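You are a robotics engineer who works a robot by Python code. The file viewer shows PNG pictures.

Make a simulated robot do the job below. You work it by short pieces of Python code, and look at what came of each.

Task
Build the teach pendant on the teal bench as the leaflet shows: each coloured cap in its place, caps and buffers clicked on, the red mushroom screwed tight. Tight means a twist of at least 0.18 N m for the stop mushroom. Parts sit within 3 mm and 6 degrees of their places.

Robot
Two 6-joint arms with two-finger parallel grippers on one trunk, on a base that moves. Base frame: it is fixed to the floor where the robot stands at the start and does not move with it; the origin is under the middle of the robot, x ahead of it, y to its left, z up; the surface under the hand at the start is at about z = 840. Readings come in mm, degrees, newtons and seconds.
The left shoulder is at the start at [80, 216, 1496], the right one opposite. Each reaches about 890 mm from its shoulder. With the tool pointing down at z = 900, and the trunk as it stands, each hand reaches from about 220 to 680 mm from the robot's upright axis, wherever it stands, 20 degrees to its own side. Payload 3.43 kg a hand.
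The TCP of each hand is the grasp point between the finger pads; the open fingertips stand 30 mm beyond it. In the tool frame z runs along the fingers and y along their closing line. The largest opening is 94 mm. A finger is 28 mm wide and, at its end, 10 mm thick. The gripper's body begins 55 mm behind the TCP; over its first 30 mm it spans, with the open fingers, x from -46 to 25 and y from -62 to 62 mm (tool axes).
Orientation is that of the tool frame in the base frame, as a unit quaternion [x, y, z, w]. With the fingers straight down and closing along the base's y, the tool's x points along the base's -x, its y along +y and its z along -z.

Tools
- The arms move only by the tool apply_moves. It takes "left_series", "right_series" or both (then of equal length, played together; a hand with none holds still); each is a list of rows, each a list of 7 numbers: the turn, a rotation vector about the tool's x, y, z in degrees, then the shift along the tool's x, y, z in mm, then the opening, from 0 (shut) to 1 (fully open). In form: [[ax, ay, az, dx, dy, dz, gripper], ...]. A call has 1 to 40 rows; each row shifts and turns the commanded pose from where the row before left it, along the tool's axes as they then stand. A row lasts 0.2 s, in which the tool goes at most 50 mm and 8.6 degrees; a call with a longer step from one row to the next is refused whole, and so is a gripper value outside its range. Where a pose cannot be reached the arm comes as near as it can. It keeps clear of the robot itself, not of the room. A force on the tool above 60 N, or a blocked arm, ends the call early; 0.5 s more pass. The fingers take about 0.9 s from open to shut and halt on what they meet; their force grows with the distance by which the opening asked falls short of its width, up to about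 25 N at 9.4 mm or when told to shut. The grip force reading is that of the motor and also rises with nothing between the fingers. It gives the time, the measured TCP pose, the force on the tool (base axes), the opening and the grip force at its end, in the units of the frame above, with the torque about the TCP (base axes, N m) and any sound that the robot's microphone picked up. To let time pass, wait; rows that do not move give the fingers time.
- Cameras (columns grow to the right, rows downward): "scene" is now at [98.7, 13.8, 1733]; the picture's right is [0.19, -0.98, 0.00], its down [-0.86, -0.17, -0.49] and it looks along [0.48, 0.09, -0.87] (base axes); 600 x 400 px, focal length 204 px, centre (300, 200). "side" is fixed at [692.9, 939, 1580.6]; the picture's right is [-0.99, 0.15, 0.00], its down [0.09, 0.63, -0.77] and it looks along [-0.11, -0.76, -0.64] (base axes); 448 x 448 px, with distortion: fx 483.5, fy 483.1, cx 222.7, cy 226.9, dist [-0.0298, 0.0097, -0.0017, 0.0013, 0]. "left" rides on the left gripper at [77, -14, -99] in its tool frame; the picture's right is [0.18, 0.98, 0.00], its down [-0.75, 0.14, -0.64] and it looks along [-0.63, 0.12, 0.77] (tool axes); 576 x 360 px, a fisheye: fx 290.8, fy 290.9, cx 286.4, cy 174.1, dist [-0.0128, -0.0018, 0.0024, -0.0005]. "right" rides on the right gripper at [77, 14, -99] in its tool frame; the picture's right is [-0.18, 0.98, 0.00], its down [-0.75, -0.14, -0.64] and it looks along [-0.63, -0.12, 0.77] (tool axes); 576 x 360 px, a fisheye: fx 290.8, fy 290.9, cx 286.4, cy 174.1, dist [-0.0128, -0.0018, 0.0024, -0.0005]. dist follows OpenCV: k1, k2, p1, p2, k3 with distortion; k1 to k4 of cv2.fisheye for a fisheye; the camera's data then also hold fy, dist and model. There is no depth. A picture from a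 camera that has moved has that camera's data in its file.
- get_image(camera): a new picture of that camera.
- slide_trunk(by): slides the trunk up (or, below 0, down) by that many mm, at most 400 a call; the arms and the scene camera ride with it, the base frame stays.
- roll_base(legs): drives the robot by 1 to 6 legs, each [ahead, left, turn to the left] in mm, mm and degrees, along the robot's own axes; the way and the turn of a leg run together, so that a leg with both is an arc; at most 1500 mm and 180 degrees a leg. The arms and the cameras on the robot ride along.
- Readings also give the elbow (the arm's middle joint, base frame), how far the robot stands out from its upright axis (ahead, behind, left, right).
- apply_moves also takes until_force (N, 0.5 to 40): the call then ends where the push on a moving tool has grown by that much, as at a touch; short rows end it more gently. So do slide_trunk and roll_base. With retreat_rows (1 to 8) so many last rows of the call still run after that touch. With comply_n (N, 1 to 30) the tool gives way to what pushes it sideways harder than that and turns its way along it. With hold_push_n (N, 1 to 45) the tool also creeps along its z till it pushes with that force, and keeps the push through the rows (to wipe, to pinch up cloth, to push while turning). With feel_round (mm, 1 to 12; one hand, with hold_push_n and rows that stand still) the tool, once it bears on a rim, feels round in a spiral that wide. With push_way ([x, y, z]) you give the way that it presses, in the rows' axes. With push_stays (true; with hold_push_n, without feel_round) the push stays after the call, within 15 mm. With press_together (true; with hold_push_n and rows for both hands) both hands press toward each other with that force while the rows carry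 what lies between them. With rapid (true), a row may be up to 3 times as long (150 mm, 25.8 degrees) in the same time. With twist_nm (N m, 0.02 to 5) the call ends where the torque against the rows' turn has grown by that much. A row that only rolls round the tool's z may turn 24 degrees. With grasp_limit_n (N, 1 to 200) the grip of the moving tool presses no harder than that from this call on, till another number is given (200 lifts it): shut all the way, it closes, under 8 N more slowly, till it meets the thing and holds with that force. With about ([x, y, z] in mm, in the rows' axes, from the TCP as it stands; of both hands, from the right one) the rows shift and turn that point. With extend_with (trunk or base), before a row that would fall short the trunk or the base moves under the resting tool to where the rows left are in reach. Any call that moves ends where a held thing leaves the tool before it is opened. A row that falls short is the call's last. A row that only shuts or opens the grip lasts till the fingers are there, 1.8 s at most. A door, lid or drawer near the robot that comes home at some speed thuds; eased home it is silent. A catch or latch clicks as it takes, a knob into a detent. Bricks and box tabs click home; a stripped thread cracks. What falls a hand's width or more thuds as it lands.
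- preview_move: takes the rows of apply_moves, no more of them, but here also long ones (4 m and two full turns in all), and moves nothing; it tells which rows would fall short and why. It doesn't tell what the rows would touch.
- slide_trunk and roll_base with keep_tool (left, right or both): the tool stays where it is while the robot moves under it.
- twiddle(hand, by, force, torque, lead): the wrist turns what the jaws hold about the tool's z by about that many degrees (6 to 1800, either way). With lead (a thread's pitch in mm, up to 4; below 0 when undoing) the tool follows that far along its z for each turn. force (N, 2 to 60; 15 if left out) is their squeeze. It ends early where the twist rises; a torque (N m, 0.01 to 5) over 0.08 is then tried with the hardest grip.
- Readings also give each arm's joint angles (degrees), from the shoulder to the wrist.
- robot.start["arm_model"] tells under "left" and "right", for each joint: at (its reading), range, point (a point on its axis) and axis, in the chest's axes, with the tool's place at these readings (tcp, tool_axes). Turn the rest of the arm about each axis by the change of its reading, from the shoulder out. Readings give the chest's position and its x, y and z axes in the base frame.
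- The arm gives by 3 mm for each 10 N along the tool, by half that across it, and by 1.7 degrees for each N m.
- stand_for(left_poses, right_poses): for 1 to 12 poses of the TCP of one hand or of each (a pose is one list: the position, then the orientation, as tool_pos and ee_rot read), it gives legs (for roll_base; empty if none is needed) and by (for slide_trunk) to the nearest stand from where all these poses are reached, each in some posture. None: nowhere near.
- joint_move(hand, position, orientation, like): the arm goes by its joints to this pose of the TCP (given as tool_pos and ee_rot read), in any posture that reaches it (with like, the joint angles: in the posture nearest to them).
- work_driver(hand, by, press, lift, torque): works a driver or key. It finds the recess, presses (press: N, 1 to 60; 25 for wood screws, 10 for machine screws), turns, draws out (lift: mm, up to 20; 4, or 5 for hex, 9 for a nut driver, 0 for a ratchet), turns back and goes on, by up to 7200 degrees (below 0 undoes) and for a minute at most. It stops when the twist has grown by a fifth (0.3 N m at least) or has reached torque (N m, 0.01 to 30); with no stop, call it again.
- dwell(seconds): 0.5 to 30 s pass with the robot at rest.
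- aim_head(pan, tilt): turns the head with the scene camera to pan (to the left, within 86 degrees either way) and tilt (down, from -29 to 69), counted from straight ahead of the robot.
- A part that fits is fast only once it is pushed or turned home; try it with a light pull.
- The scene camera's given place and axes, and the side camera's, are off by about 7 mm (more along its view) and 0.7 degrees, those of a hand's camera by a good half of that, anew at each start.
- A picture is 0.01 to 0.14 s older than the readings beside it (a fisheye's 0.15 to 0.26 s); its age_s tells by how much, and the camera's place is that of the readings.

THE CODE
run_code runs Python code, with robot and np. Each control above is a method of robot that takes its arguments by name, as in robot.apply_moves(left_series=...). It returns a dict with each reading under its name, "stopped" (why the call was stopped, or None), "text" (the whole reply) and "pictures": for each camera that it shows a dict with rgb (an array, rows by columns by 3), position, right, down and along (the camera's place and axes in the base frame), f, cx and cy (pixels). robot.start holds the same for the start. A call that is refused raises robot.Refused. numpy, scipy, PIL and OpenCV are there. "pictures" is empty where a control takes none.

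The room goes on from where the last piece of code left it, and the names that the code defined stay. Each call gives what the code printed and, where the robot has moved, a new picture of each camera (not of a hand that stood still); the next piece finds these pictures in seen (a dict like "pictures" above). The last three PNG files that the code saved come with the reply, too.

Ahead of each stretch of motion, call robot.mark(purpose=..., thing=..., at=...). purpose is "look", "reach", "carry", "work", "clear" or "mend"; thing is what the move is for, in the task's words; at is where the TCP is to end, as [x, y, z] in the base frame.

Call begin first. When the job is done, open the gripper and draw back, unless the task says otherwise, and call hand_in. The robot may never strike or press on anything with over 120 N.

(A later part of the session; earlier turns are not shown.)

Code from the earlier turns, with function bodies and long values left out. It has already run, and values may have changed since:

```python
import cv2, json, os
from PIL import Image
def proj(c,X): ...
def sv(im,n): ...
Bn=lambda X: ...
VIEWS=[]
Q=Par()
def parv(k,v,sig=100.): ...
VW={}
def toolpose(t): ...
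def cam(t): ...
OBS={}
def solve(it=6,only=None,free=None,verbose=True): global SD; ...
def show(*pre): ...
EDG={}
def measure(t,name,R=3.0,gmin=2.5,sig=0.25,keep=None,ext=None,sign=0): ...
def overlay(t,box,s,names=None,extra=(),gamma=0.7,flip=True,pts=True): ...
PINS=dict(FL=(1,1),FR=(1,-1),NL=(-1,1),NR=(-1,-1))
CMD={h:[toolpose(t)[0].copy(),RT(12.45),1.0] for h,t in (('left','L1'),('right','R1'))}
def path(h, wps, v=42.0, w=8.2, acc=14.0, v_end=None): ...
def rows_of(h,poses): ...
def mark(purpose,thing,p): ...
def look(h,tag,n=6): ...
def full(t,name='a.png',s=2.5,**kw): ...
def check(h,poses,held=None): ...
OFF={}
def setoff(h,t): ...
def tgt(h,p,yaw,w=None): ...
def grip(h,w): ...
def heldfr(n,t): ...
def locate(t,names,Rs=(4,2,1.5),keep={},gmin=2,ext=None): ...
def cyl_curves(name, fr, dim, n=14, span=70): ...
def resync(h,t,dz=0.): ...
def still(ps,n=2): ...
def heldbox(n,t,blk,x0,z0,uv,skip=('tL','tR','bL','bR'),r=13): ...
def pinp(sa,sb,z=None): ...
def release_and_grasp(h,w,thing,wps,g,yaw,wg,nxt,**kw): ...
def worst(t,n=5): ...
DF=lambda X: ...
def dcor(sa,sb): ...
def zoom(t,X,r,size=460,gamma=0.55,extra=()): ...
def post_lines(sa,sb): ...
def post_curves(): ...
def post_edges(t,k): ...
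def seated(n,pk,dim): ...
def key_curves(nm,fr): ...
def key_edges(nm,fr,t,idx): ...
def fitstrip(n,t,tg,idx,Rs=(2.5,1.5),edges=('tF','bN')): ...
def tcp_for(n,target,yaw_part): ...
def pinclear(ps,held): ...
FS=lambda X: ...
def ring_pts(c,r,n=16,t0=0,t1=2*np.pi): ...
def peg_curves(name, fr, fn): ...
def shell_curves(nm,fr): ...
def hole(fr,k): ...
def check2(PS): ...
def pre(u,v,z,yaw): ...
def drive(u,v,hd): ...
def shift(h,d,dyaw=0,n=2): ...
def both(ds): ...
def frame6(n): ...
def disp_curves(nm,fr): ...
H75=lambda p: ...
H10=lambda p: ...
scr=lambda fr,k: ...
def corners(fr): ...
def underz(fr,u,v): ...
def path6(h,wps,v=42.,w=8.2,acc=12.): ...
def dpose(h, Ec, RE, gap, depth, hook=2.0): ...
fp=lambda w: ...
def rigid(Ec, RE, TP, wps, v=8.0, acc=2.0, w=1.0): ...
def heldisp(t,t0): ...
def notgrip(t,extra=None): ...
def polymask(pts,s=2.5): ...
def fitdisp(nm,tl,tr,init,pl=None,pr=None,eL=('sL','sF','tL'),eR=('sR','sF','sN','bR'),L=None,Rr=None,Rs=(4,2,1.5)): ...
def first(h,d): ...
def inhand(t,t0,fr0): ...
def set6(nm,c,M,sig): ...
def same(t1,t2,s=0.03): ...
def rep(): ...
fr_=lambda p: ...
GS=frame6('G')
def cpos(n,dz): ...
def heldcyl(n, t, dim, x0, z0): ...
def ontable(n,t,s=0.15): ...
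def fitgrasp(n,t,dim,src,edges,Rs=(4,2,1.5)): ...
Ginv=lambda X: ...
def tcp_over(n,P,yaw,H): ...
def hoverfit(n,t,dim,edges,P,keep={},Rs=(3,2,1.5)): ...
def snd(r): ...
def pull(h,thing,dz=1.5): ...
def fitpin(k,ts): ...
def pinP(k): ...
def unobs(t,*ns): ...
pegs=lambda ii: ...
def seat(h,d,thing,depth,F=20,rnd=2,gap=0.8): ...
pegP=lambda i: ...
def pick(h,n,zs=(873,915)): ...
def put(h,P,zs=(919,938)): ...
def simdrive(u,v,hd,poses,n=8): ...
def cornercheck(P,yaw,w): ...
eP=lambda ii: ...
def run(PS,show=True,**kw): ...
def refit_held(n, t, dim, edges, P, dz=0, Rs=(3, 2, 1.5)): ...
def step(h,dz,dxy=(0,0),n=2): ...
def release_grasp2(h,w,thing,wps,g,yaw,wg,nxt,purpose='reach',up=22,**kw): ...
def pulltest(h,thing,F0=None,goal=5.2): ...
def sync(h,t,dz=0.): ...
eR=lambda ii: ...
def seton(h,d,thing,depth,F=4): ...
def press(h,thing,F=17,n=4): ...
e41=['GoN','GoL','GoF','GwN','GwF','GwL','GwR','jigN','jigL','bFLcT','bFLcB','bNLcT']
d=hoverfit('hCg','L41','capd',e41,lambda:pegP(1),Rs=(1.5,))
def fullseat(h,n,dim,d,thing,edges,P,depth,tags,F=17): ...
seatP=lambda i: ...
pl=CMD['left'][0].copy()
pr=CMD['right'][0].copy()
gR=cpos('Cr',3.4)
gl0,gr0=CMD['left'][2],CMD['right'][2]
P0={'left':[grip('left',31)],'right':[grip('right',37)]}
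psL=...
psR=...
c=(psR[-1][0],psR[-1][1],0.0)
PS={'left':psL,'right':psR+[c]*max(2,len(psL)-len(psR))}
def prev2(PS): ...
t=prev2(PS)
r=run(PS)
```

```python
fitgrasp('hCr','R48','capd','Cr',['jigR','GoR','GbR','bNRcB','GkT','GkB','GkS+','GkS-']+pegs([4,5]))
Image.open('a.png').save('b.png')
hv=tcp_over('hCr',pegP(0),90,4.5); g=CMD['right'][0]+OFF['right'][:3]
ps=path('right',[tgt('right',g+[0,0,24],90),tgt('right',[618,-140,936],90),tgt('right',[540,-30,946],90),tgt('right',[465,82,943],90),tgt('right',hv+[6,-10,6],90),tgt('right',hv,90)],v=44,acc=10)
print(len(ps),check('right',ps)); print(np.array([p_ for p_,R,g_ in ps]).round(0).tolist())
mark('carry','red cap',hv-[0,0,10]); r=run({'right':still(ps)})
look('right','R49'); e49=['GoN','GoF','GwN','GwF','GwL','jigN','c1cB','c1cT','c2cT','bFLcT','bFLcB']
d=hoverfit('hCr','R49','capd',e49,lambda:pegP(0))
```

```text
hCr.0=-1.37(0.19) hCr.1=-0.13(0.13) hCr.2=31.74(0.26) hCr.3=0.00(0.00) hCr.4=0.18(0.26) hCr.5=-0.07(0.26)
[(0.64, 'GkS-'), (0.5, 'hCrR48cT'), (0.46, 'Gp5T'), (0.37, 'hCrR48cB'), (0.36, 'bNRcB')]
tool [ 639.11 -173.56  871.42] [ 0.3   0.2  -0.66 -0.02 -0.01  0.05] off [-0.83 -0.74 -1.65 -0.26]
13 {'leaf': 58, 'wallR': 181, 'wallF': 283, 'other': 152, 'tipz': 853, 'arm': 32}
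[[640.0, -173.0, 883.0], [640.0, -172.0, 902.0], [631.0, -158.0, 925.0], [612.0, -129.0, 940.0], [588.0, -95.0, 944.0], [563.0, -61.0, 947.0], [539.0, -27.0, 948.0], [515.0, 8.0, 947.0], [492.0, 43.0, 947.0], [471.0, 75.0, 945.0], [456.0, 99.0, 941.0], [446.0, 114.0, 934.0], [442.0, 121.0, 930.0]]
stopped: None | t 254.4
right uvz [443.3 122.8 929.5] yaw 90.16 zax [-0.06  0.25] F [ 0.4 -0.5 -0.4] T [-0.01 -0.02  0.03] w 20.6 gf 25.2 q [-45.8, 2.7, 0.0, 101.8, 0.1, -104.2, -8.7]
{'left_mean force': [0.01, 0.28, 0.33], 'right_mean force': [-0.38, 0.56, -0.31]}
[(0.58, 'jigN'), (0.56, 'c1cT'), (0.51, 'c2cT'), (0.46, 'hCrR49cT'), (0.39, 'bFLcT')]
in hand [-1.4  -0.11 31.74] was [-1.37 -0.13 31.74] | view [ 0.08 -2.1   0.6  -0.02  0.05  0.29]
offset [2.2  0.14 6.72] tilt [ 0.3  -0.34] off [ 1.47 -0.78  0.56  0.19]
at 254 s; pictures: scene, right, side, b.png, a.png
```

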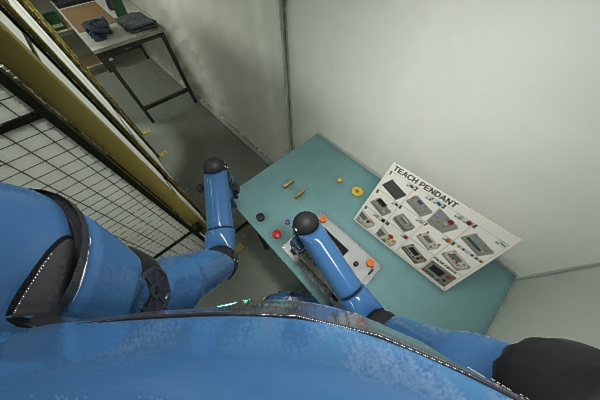

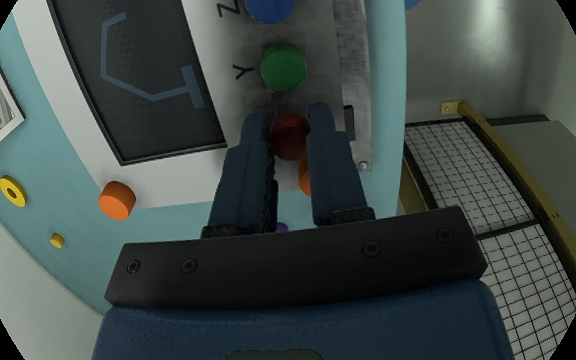

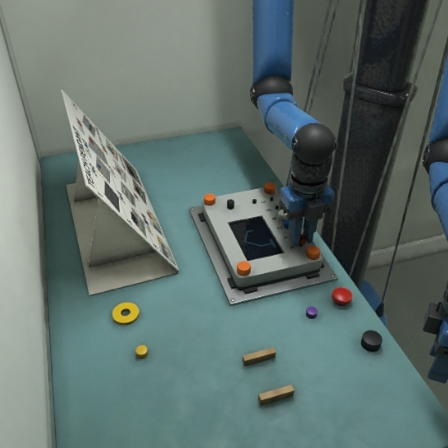

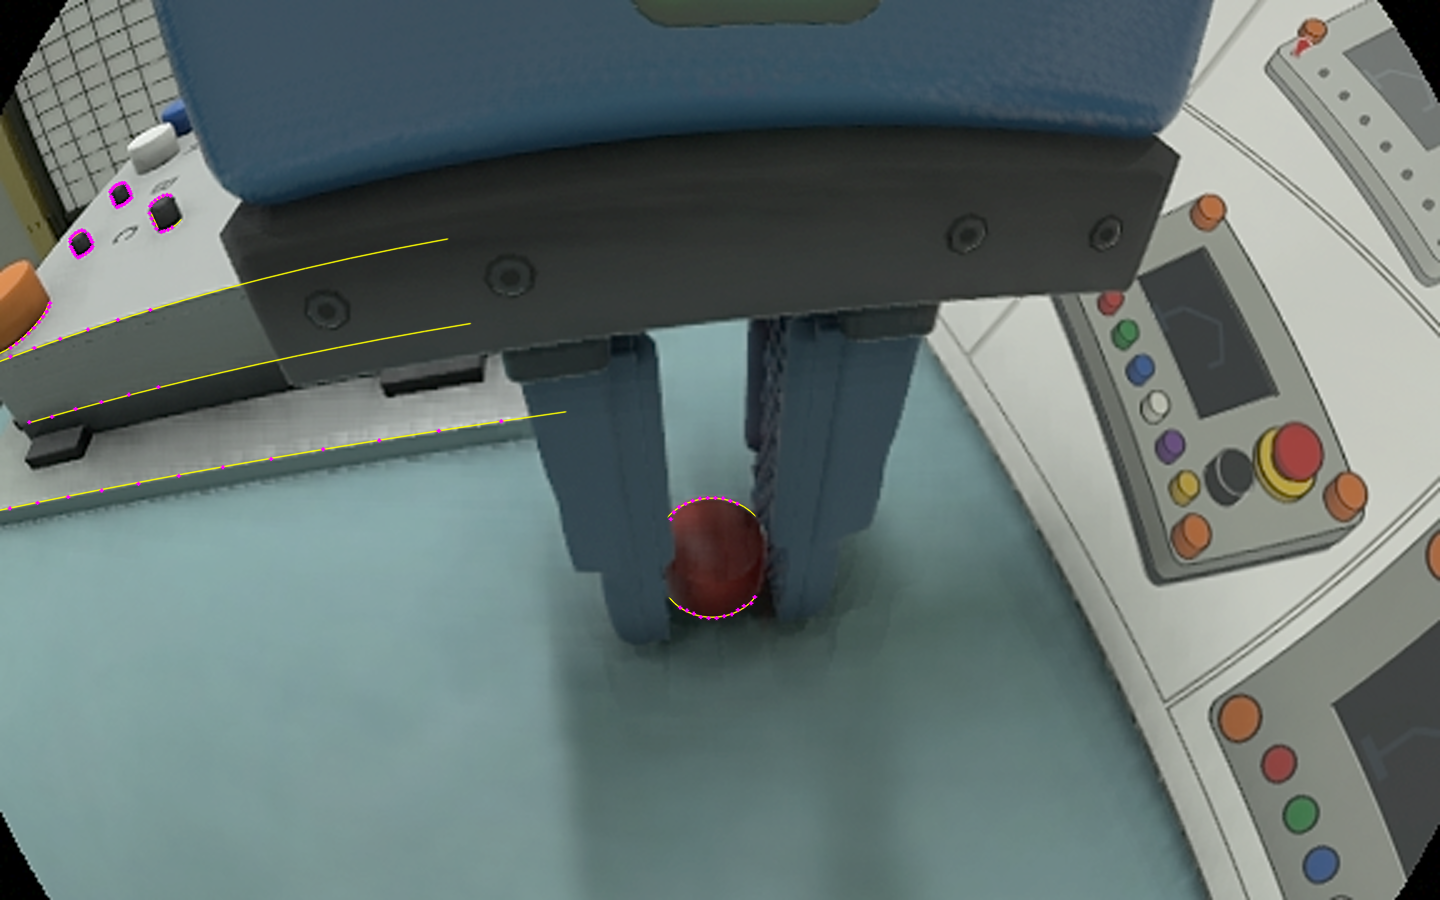

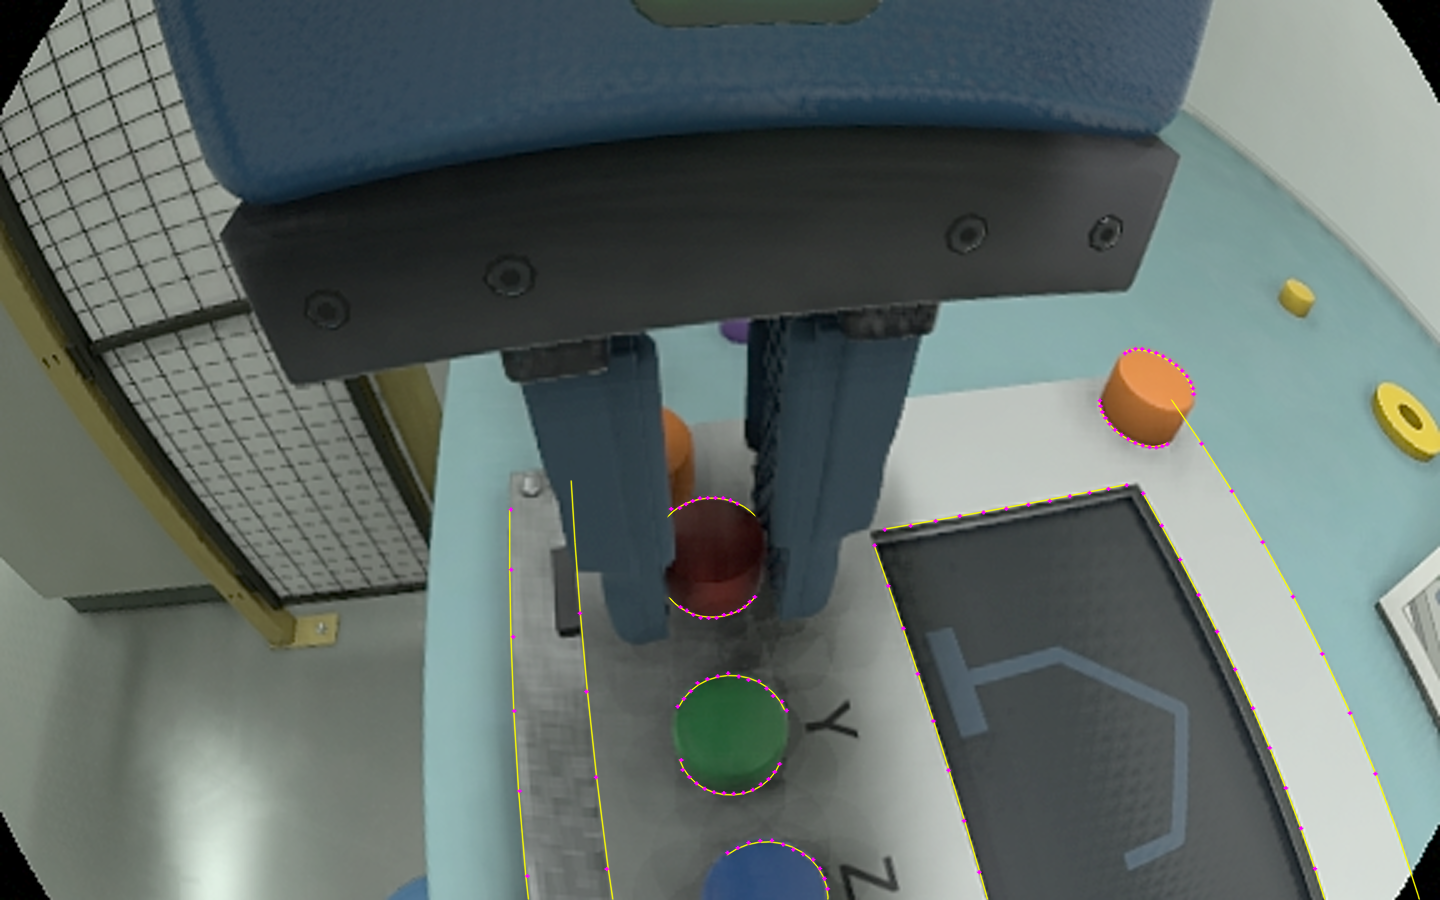

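```python
ok=fullseat('right','hCr','capd',d,'red cap',e49+['GoL'],seatP(0),6,('R50','R51'),F=16.5)
```

```text
stopped: stopped in row 9 (right hand): the force on the tool changed by as much as was asked; the commanded pose now lies on the row's line, as far along as the tool got | t 256.6
right uvz [442.  122.1 918.6] yaw 90.16 zax [-0.06  0.25] F [-0.6 -0.2  1.9] T [-0.02  0.    0.01] w 20.6 gf 23.9 q [-46.2, 2.4, 0.0, 100.2, 0.1, -102.3, -8.3]
stopped at commanded 9.0 past the rim
[(0.89, 'jigN'), (0.61, 'c1cT'), (0.47, 'hCrR50cT'), (0.41, 'hCrR50cB'), (0.41, 'c2cT')]
in hand [-1.49 -0.09 31.79] was [-1.4  -0.11 31.74] | view [-0.41 -1.46  0.09  0.05 -0.01  0.3 ]
offset [-0.08  0.47  1.24] tilt [ 0.2  -0.35] off [-0.77 -1.41  0.24  0.23]
stopped: None | t 257.6
right uvz [440.8 120.8 916. ] yaw 90.32 zax [0.2  0.47] F [ 1.1 -2.8 15.4] T [-0.06 -0.03  0.07] w 20.6 gf 24.9 q [-46.2, 2.4, 0.0, 99.8, 0.0, -101.8, -8.4]
{'left_mean force': [-0.02, -0.03, 0.16], 'right_mean force': [0.94, -2.4, 12.22], 'heard': 'snap'}
step 7.103448275862069 F [-0.1 -1.5 -1.4] mean [-0.3 -1.3 -1.3] None None
step 1.3586206896551727 F [-1.1  0.5 -4.8] mean [-0.5 -0.5 -4.7] None None
holds: True
[(0.79, 'jigN'), (0.57, 'c1cT'), (0.54, 'hCrR51cT'), (0.53, 'GoN'), (0.47, 'bFLcT')]
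in hand [-1.76 -0.07 31.96] was [-1.49 -0.09 31.79] | view [ 0.26 -1.    0.56  0.06 -0.05  0.32]
offset [-0.04  0.28 -0.4 ] tilt [ 0.17 -0.38] off [ 0.36 -0.27 -7.09  0.35]
at 259 s; pictures: scene, right, side, a.png
```

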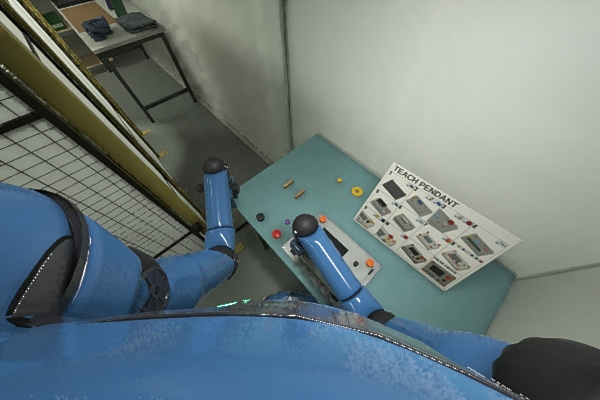

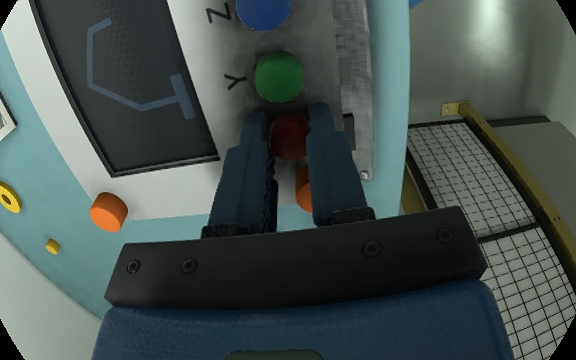

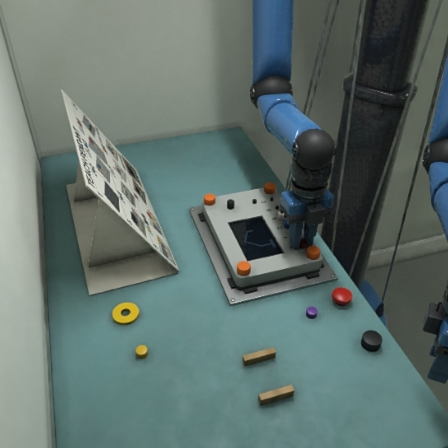

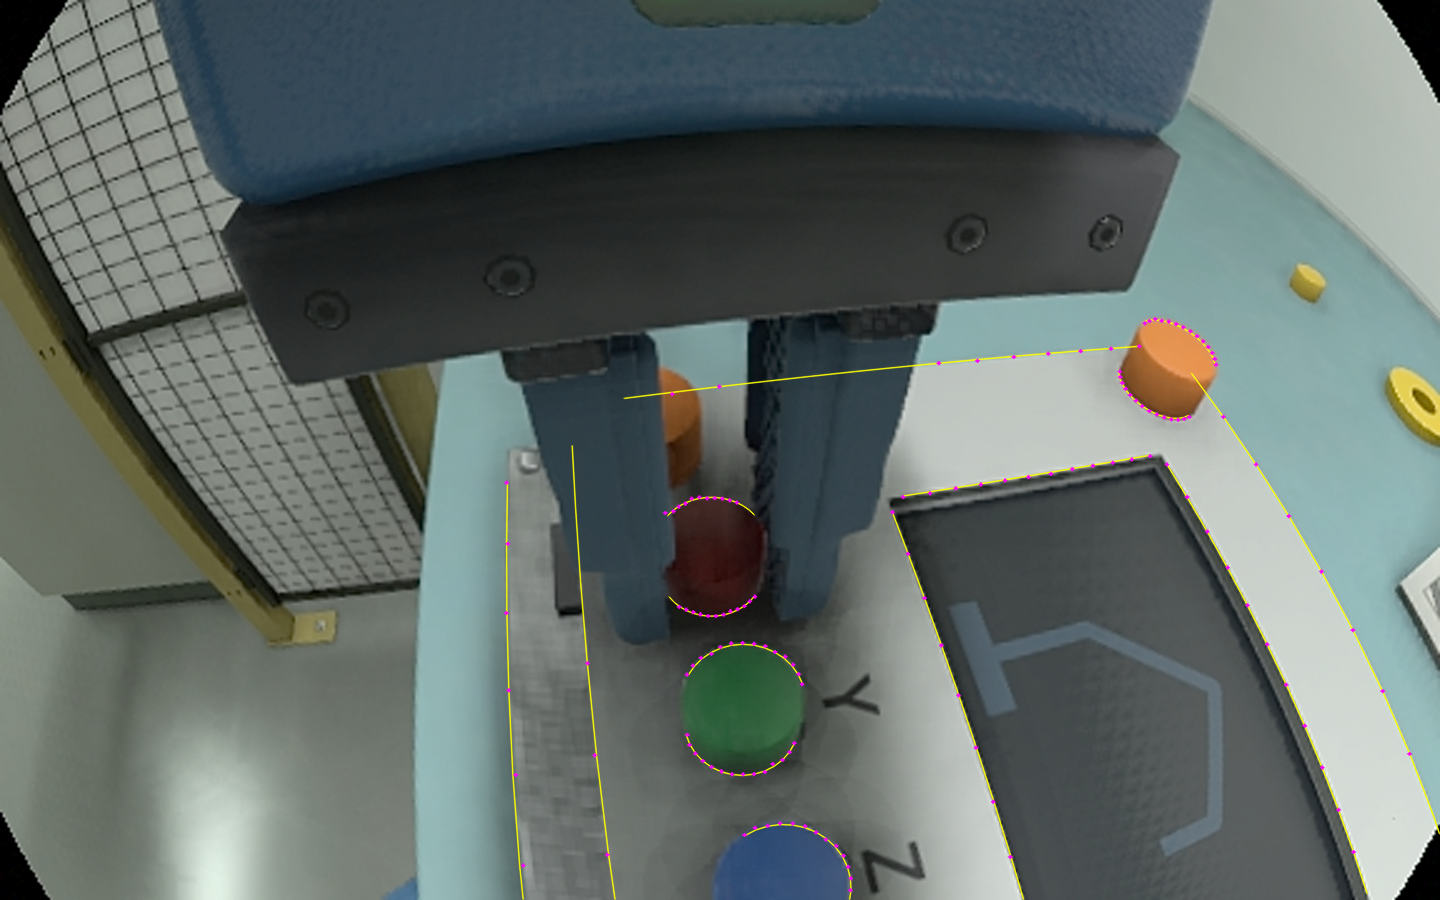

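```python
resync('right','R51',1.7); p=CMD['right'][0].copy(); g=cpos('Cp',3.4)
r=release_grasp2('right',31,'red cap',[(p[0],p[1],p[2]+14,90,32),(p[0]+8,p[1]+28,941,90,34),(470,225,932,90,37)],g,90,37,'purple cap',v=38,acc=9)
look('right','R52')
fitgrasp('hCp','R52','capd','Cp',['jigL','CycT','CycB','RgcT','RgcB','KncT','KncB'])
```

```text
9 {'leaf': 245, 'wallR': 277, 'wallF': 441, 'other': 106, 'tipz': 843, 'arm': 36}
[[441.0, 120.0, 928.0], [444.0, 130.0, 939.0], [451.0, 155.0, 941.0], [460.0, 188.0, 938.0], [469.0, 223.0, 932.0], [478.0, 253.0, 918.0], [482.0, 270.0, 899.0], [482.0, 270.0, 882.0], [482.0, 270.0, 873.0]]
heard None
stopped: None | t 263.5
right uvz [482.  272.3 873.9] yaw 89.83 zax [0.09 0.07] F [0.1 0.2 0.2] T [-0.02  0.01  0.01] w 21.1 gf 25.4 q [-44.1, 30.5, 0.0, 52.1, -0.2, -82.4, -10.1]
{'left_mean force': [-0.15, 0.04, 0.07], 'right_mean force': [0.07, 0.43, 0.67]}
hCp.0=1.86(0.17) hCp.1=-0.08(0.13) hCp.2=34.80(0.25) hCp.3=0.00(0.00) hCp.4=0.09(0.26) hCp.5=0.04(0.26)
[(0.44, 'jigL'), (0.21, 'hCpR52cT'), (0.15, 'hCpR52cB'), (0.07, 'KncB'), (0.02, 'hCptab')]
tool [482.14 271.83 874.48] [-0.14 -0.57 -0.08 -0.    0.   -0.02] off [ 0.21  1.51  1.4  -0.18]
at 264 s; pictures: scene, right, side, a.png
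```

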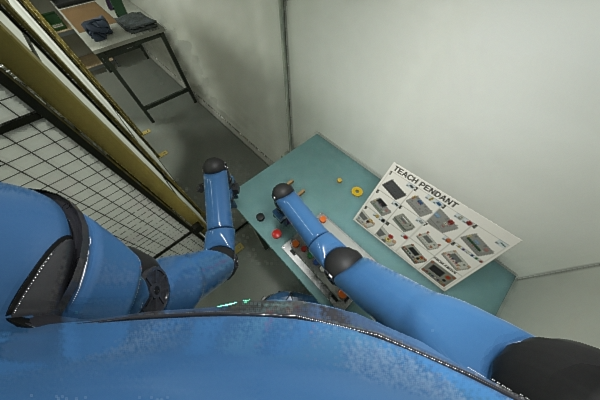

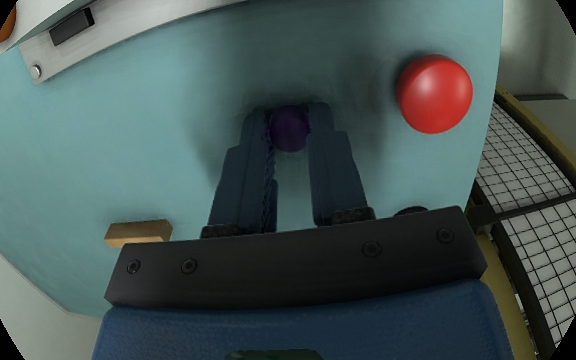

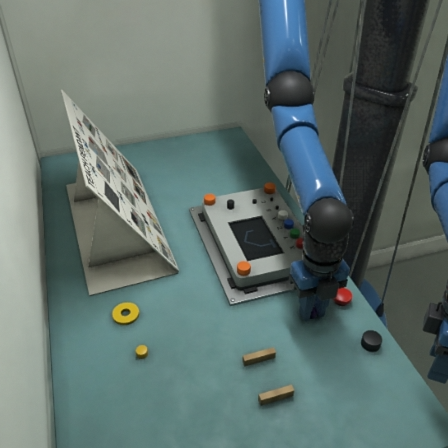

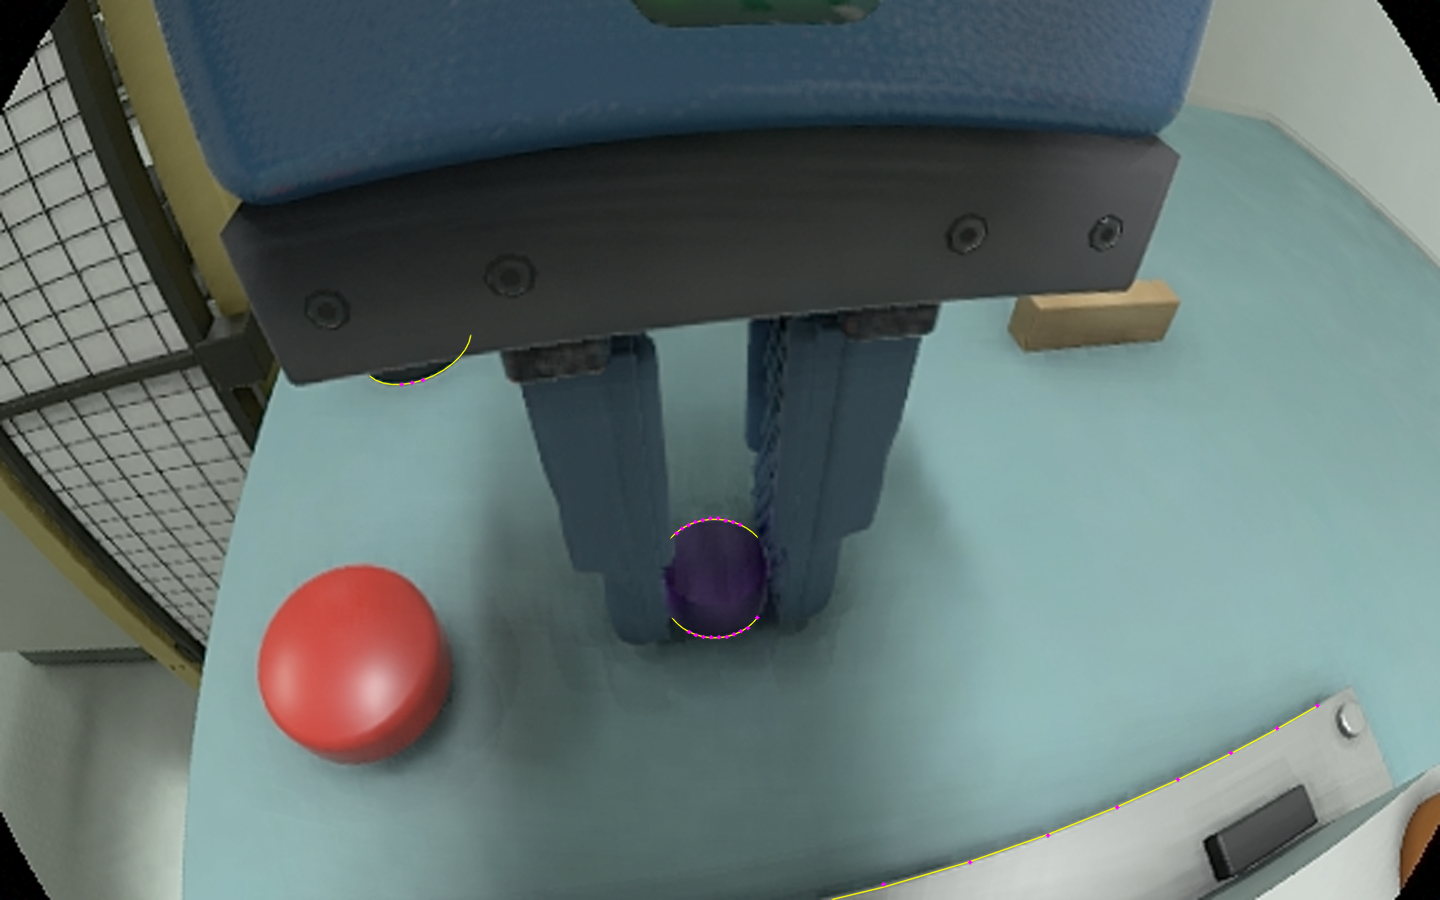

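```python
def unmoved(n,t,src,s=0.25):
    def res():
        o=heldfr(n,t)([0,0,0]); return np.array([(o-cpos(src,-30))@toolpose(t)[1][:,0]/s])
    res.sc=1e3; OBS[(t,n+'src')]=res
    solve(5,only=lambda k:k[0]==t,free=lambda p:p.startswith((n+'.','d'+t+'.')),verbose=False); show(n); setoff(VW[t]['hand'],t)
unmoved('hCp','R52','Cp')
hv=tcp_over('hCp',pegP(4),90,4.5); g=CMD['right'][0]+OFF['right'][:3]; OFF['right'][:3]=[0.3,0.3,0.6]
ps=path('right',[tgt('right',g+[0,-2,24],90),tgt('right',[478,222,932],90),tgt('right',[468,120,944],90),tgt('right',[452,25,944],90),tgt('right',hv+[3,10,7],90),tgt('right',hv,90)],v=44,acc=10)
print(len(ps),check('right',ps)); print(np.array([p_ for p_,R,g_ in ps]).round(0).tolist())
mark('carry','purple cap',hv-[0,0,10]); r=run({'right':still(ps)})
look('right','R53'); e53=['GoN','GoF','GwN','GwF','GwR','jigN','GkT','GkB','GsT','GsB','GsS+','GsS-','bFRcT','bFRcB','bNRcT']
locate('R53',e53,Rs=(4,2,1.5),gmin=4); locate('R53',pegs([5]),Rs=(2.5,1.5),gmin=6)
d=hoverfit('hCp','R53','capd',e53,lambda:pegP(4),Rs=(1.5,))
```

```text
hCp.0=1.79(0.15) hCp.1=-0.09(0.13) hCp.2=34.87(0.24) hCp.3=-0.00(0.00) hCp.4=0.10(0.26) hCp.5=0.01(0.26)
11 {'leaf': 230, 'wallR': 148, 'wallF': 441, 'other': 106, 'tipz': 853, 'arm': 34}
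[[482.0, 270.0, 883.0], [482.0, 268.0, 902.0], [480.0, 247.0, 922.0], [477.0, 209.0, 934.0], [473.0, 167.0, 941.0], [468.0, 124.0, 943.0], [462.0, 81.0, 943.0], [455.0, 42.0, 943.0], [449.0, 13.0, 942.0], [444.0, -5.0, 936.0], [441.0, -13.0, 930.0]]
stopped: None | t 266.2
right uvz [439.  -11.5 930.4] yaw 89.83 zax [0.09 0.07] F [0.7 0.2 0.6] T [ 0.02 -0.03 -0.03] w 21.1 gf 24.6 q [-42.2, -18.2, 0.0, 122.1, -0.2, -103.7, -12.1]
{'left_mean force': [0.22, -0.05, 0.63], 'right_mean force': [0.03, 0.1, -0.08]}
[(1.2, 'bFRcT'), (1.12, 'bFRcB'), (0.85, 'bNRcT'), (0.69, 'GkB'), (0.65, 'Gp5B')]
in hand [ 1.78 -0.11 34.86] was [ 1.79 -0.09 34.87] | view [ 1.85 -1.61 -0.03  0.03  0.02  0.28]
offset [-0.35 -0.38  3.95] tilt [-0.01 -0.11] off [-0.14 -0.18  0.04 -0.07]
at 266 s; pictures: scene, right, side, a.png
```

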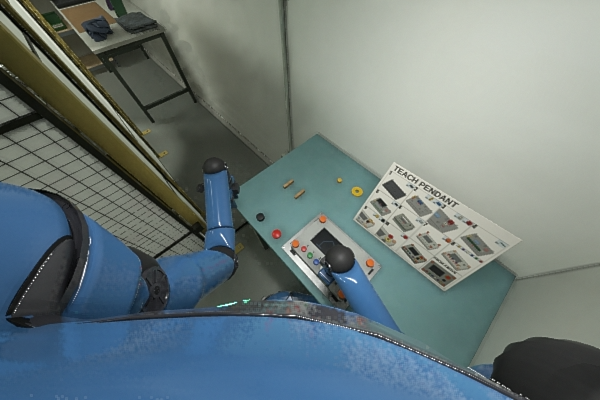

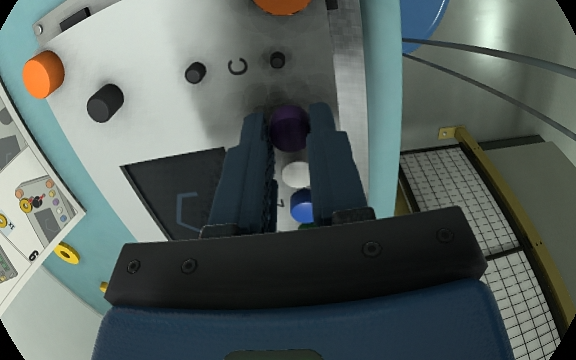

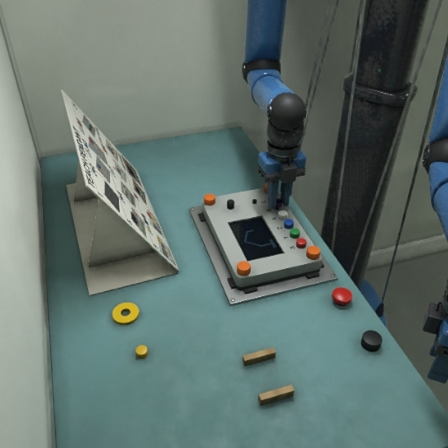

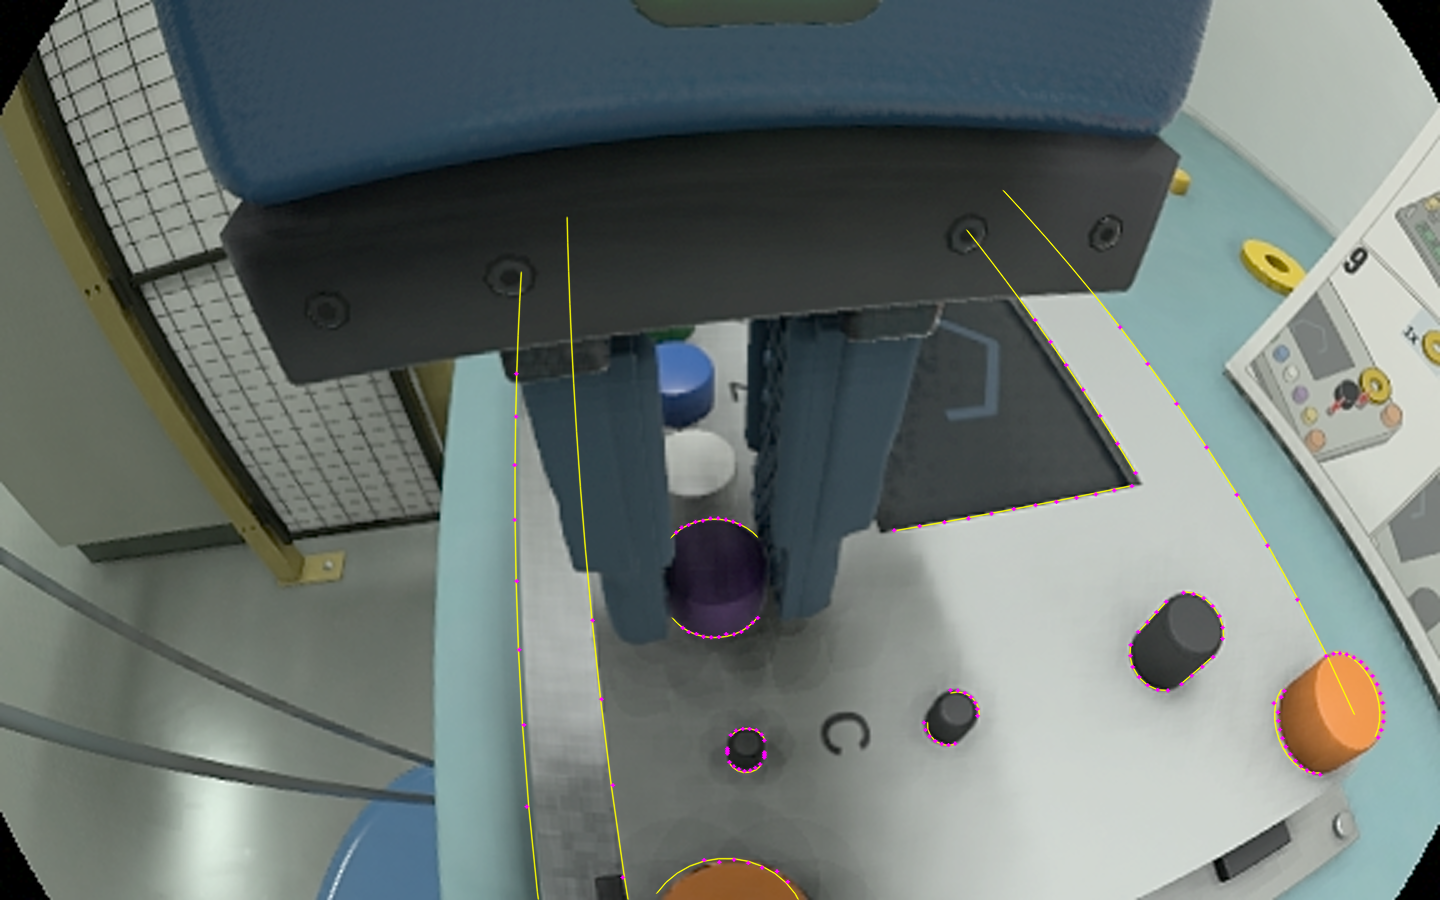

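```python
unobs('R53','bFRcT','bFRcB','bNRcT','jigN'); e53=['GoN','GoF','GwF','GwR','GkT','GkB','GsT','GsB','GsS+','GsS-']+pegs([5])
d=hoverfit('hCp','R53','capd',e53,lambda:pegP(4),Rs=(1.5,))
ok=fullseat('right','hCp','capd',d,'purple cap',e53,seatP(4),6,('R54','R55'),F=17)
```

```text
[(0.64, 'GkB'), (0.54, 'GkT'), (0.53, 'Gp5B'), (0.52, 'GoN'), (0.34, 'GsS+')]
in hand [ 1.78 -0.11 34.85] was [ 1.78 -0.11 34.86] | view [ 1.8  -1.67  0.05 -0.03 -0.01  0.3 ]
offset [-0.38 -0.48  4.03] tilt [-0.04 -0.06] off [-0.2  -0.24  0.12 -0.04]
stopped: stopped in row 8 (right hand): the force on the tool changed by as much as was asked; the commanded pose now lies on the row's line, as far along as the tool got | t 268.4
right uvz [440.7  -9.7 920.7] yaw 89.83 zax [ 0.16 -0.01] F [-0.3 -0.1  0.2] T [-0.01  0.01  0.03] w 21.1 gf 25.2 q [-42.0, -18.2, 0.0, 120.5, -0.2, -102.2, -12.2]
stopped at commanded 7.5 past the rim
[(0.7, 'hCpR54cB'), (0.66, 'Gp5B'), (0.65, 'GkB'), (0.55, 'GkT'), (0.53, 'GoN')]
in hand [ 1.74 -0.17 34.89] was [ 1.78 -0.11 34.85] | view [ 1.43 -1.77  0.4  -0.04 -0.02  0.31]
offset [0.49 0.49 1.04] tilt [-0.1   0.02] off [ 1.14 -2.33  0.87 -0.04]
stopped: None | t 269.5
right uvz [440.  -10.6 919.9] yaw 89.83 zax [0.18 0.15] F [-1.2 -3.3 14. ] T [-0.1   0.02 -0.05] w 21.0 gf 25.3 q [-41.9, -18.1, 0.0, 119.9, -0.1, -101.9, -12.2]
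{'left_mean force': [0.18, -0.37, 0.02], 'right_mean force': [0.29, -3.14, 12.21], 'heard': 'snap'}
step 6.620689655172414 F [-1.   0.8 -3. ] mean [-0.4  0.2 -2. ] None None
step 1.103448275862069 F [-0.9  0.  -5.9] mean [-0.8 -0.1 -5.2] None None
holds: True
[(0.57, 'GkB'), (0.52, 'hCpR55cB'), (0.52, 'GkT'), (0.49, 'Gp5S+'), (0.49, 'GoN')]
in hand [ 1.97 -0.11 34.11] was [ 1.74 -0.17 34.89] | view [ 0.82 -1.37  0.09 -0.    0.02  0.15]
offset [ 0.17 -0.16 -0.05] tilt [ 0.06 -0.17] off [ 1.85 -1.53 -7.93 -0.13]
at 271 s; pictures: scene, right, side, a.png
```

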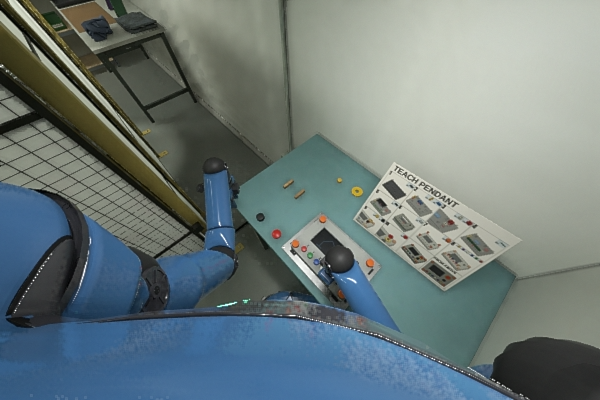

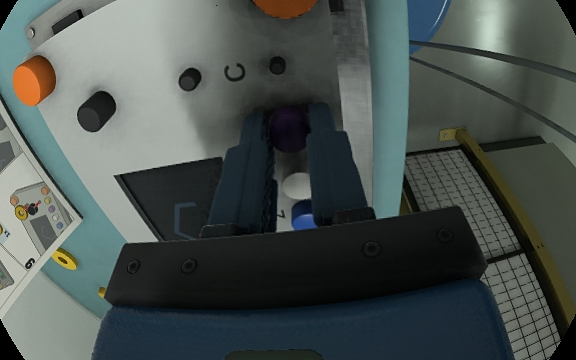

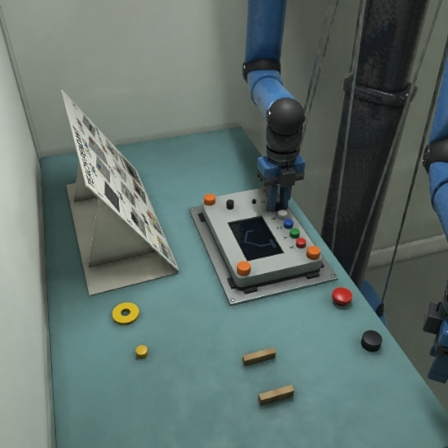

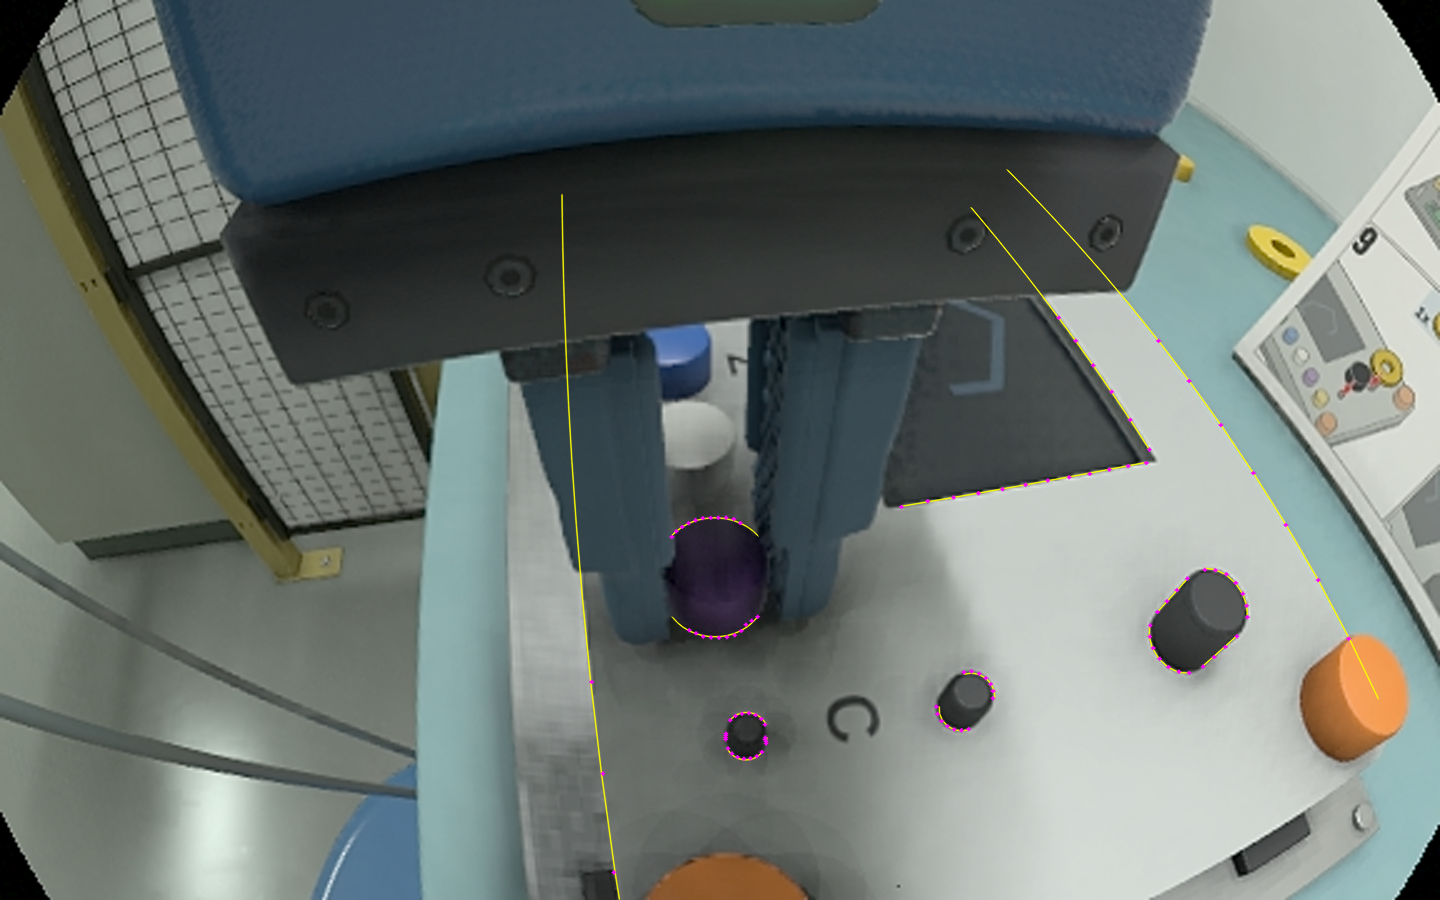

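```python
M0=np.array([410,256.5,Q['tz']+13]); ims=[]
for t in ('R27','L12','L20','R41','L32','L40','R52','R26'):
    c=cam(t); uv=proj(c,M0[None])[0]; hw=int(np.clip(30*290/np.linalg.norm(M0-c['position'])*1.25,24,70)); x,y=np.round(uv).astype(int)
    g=(255*(VW[t]['f32']/255.)**0.6).clip(0,255).astype(np.uint8); g=np.pad(g,((80,80),(80,80),(0,0)))[y+80-hw:y+80+hw,x+80-hw:x+80+hw][::-1,::-1]
    d=M0-c['position']; print(t,'elev',round(np.degrees(np.arctan2(-d[2],np.hypot(*d[:2])))),'dist',round(np.linalg.norm(d)))
    ims.append(cv2.resize(g,(380,380),interpolation=cv2.INTER_CUBIC))
Image.fromarray(np.concatenate([np.concatenate(ims[:4],1),np.concatenate(ims[4:],1)],0)).save('a.png')
```

```text
R27 elev 31 dist 237
L12 elev 31 dist 290
L20 elev 32 dist 230
R41 elev 24 dist 429
L32 elev 53 dist 221
L40 elev 38 dist 201
R52 elev 55 dist 149
R26 elev 33 dist 248
at 271 s; pictures: a.png
```

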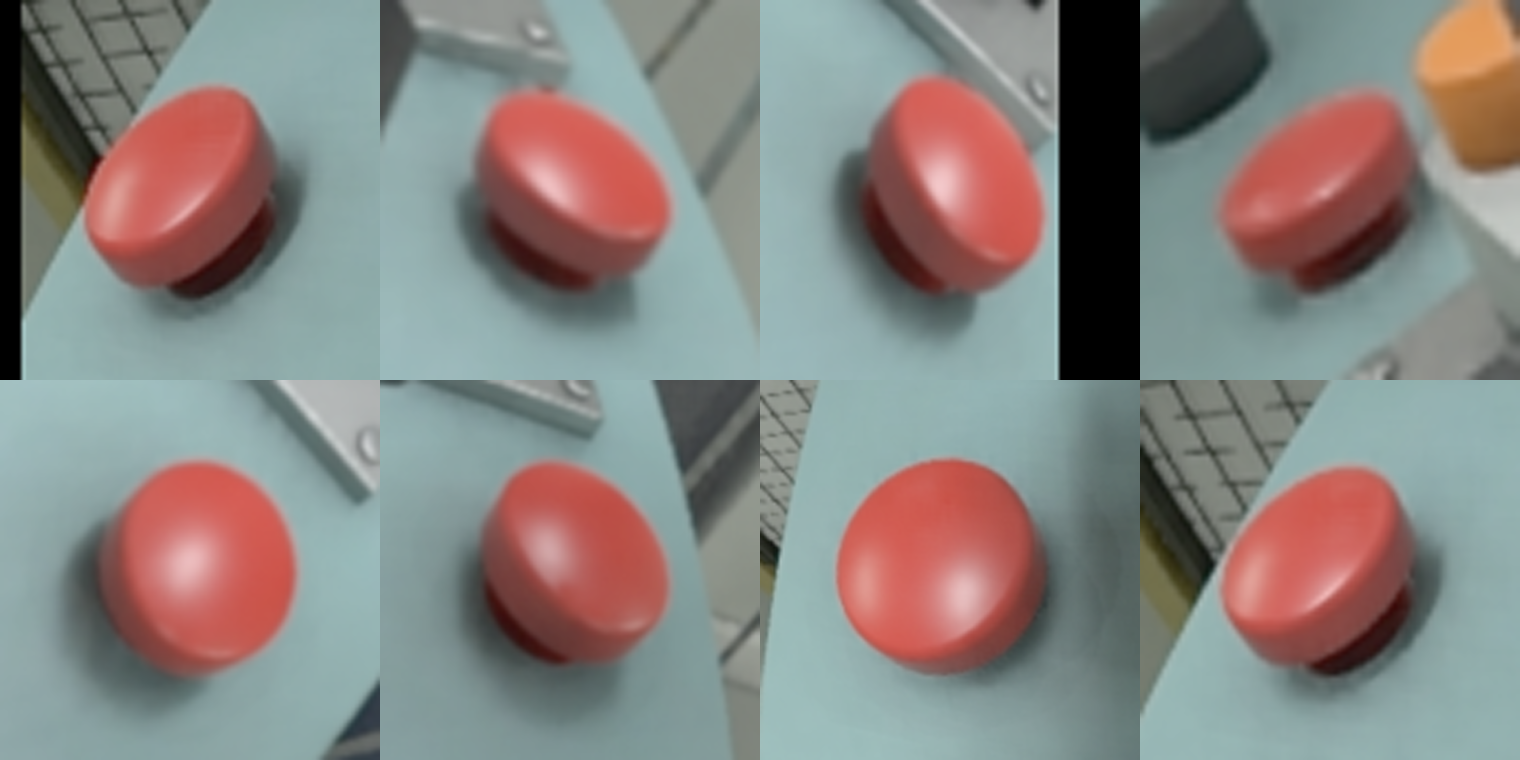

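```python
parv('Mu',[410,256.5],5); parv('mh',[20,11.5],[3,4]); parv('ms',[14,12],[3,4])
def mush_curves(nm,fr):
    cyl_curves(nm+'H',lambda X:fr(np.asarray(X,float)+[0,0,Q['ms.1']]),'mh',span=70); cyl_curves(nm+'S',fr,'ms',span=45)
MU=lambda X:np.asarray(X,float)+[Q['Mu.0'],Q['Mu.1'],Q['tz']]; mush_curves('Mu',MU)
vs=('R27','L12','L20','R41','L32','L40','R52','R26')
for R_ in (6,4,2,1.5):
    for t in vs:
        for e in ['MuHcT','MuHcB','MuHcS+','MuHcS-']+(['MuScB'] if t not in('L32','R52') else []): measure(t,e,R_,gmin=4)
    solve(6,only=lambda k:k[1].startswith('Mu'),free=lambda p:p.startswith(('Mu.','mh.','ms.')),verbose=False)
show('Mu'); show('mh'); show('ms'); ims=[]
for t in vs:
    c=cam(t); uv=proj(c,M0[None])[0]; hw=int(np.clip(30*290/np.linalg.norm(M0-c['position'])*1.1,24,70)); x,y=np.round(uv).astype(int); x=int(np.clip(x,hw,576-hw)); y=int(np.clip(y,hw,360-hw))
    ims.append(cv2.resize(overlay(t,(x-hw,y-hw,x+hw,y+hw),6,names=[k[1] for k in EDG if k[0]==t and k[1].startswith('Mu')]),(380,380),interpolation=cv2.INTER_AREA))
Image.fromarray(np.concatenate([np.concatenate(ims[:4],1),np.concatenate(ims[4:],1)],0)).save('a.png')
show('rgd'); show('knd'); show('Fs'); show('Fk')
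```

```text
Mu.0=408.93(0.03) Mu.1=256.02(0.03)
mh.0=19.61(0.03) mh.1=8.72(0.11)
ms.0=13.13(0.08) ms.1=10.79(0.07)
rgd.0=25.43(0.25) rgd.1=7.88(0.43)
knd.0=17.71(0.08) knd.1=18.53(0.15)
Fs.0=35.81(0.11) Fs.1=-88.07(0.20) Fs.2=8.75(0.06) Fs.3=17.21(0.15)
Fk.0=-23.79(0.15) Fk.1=-88.41(0.21) Fk.2=4.47(0.14) Fk.3=8.58(0.23)
at 271 s; pictures: a.png
```

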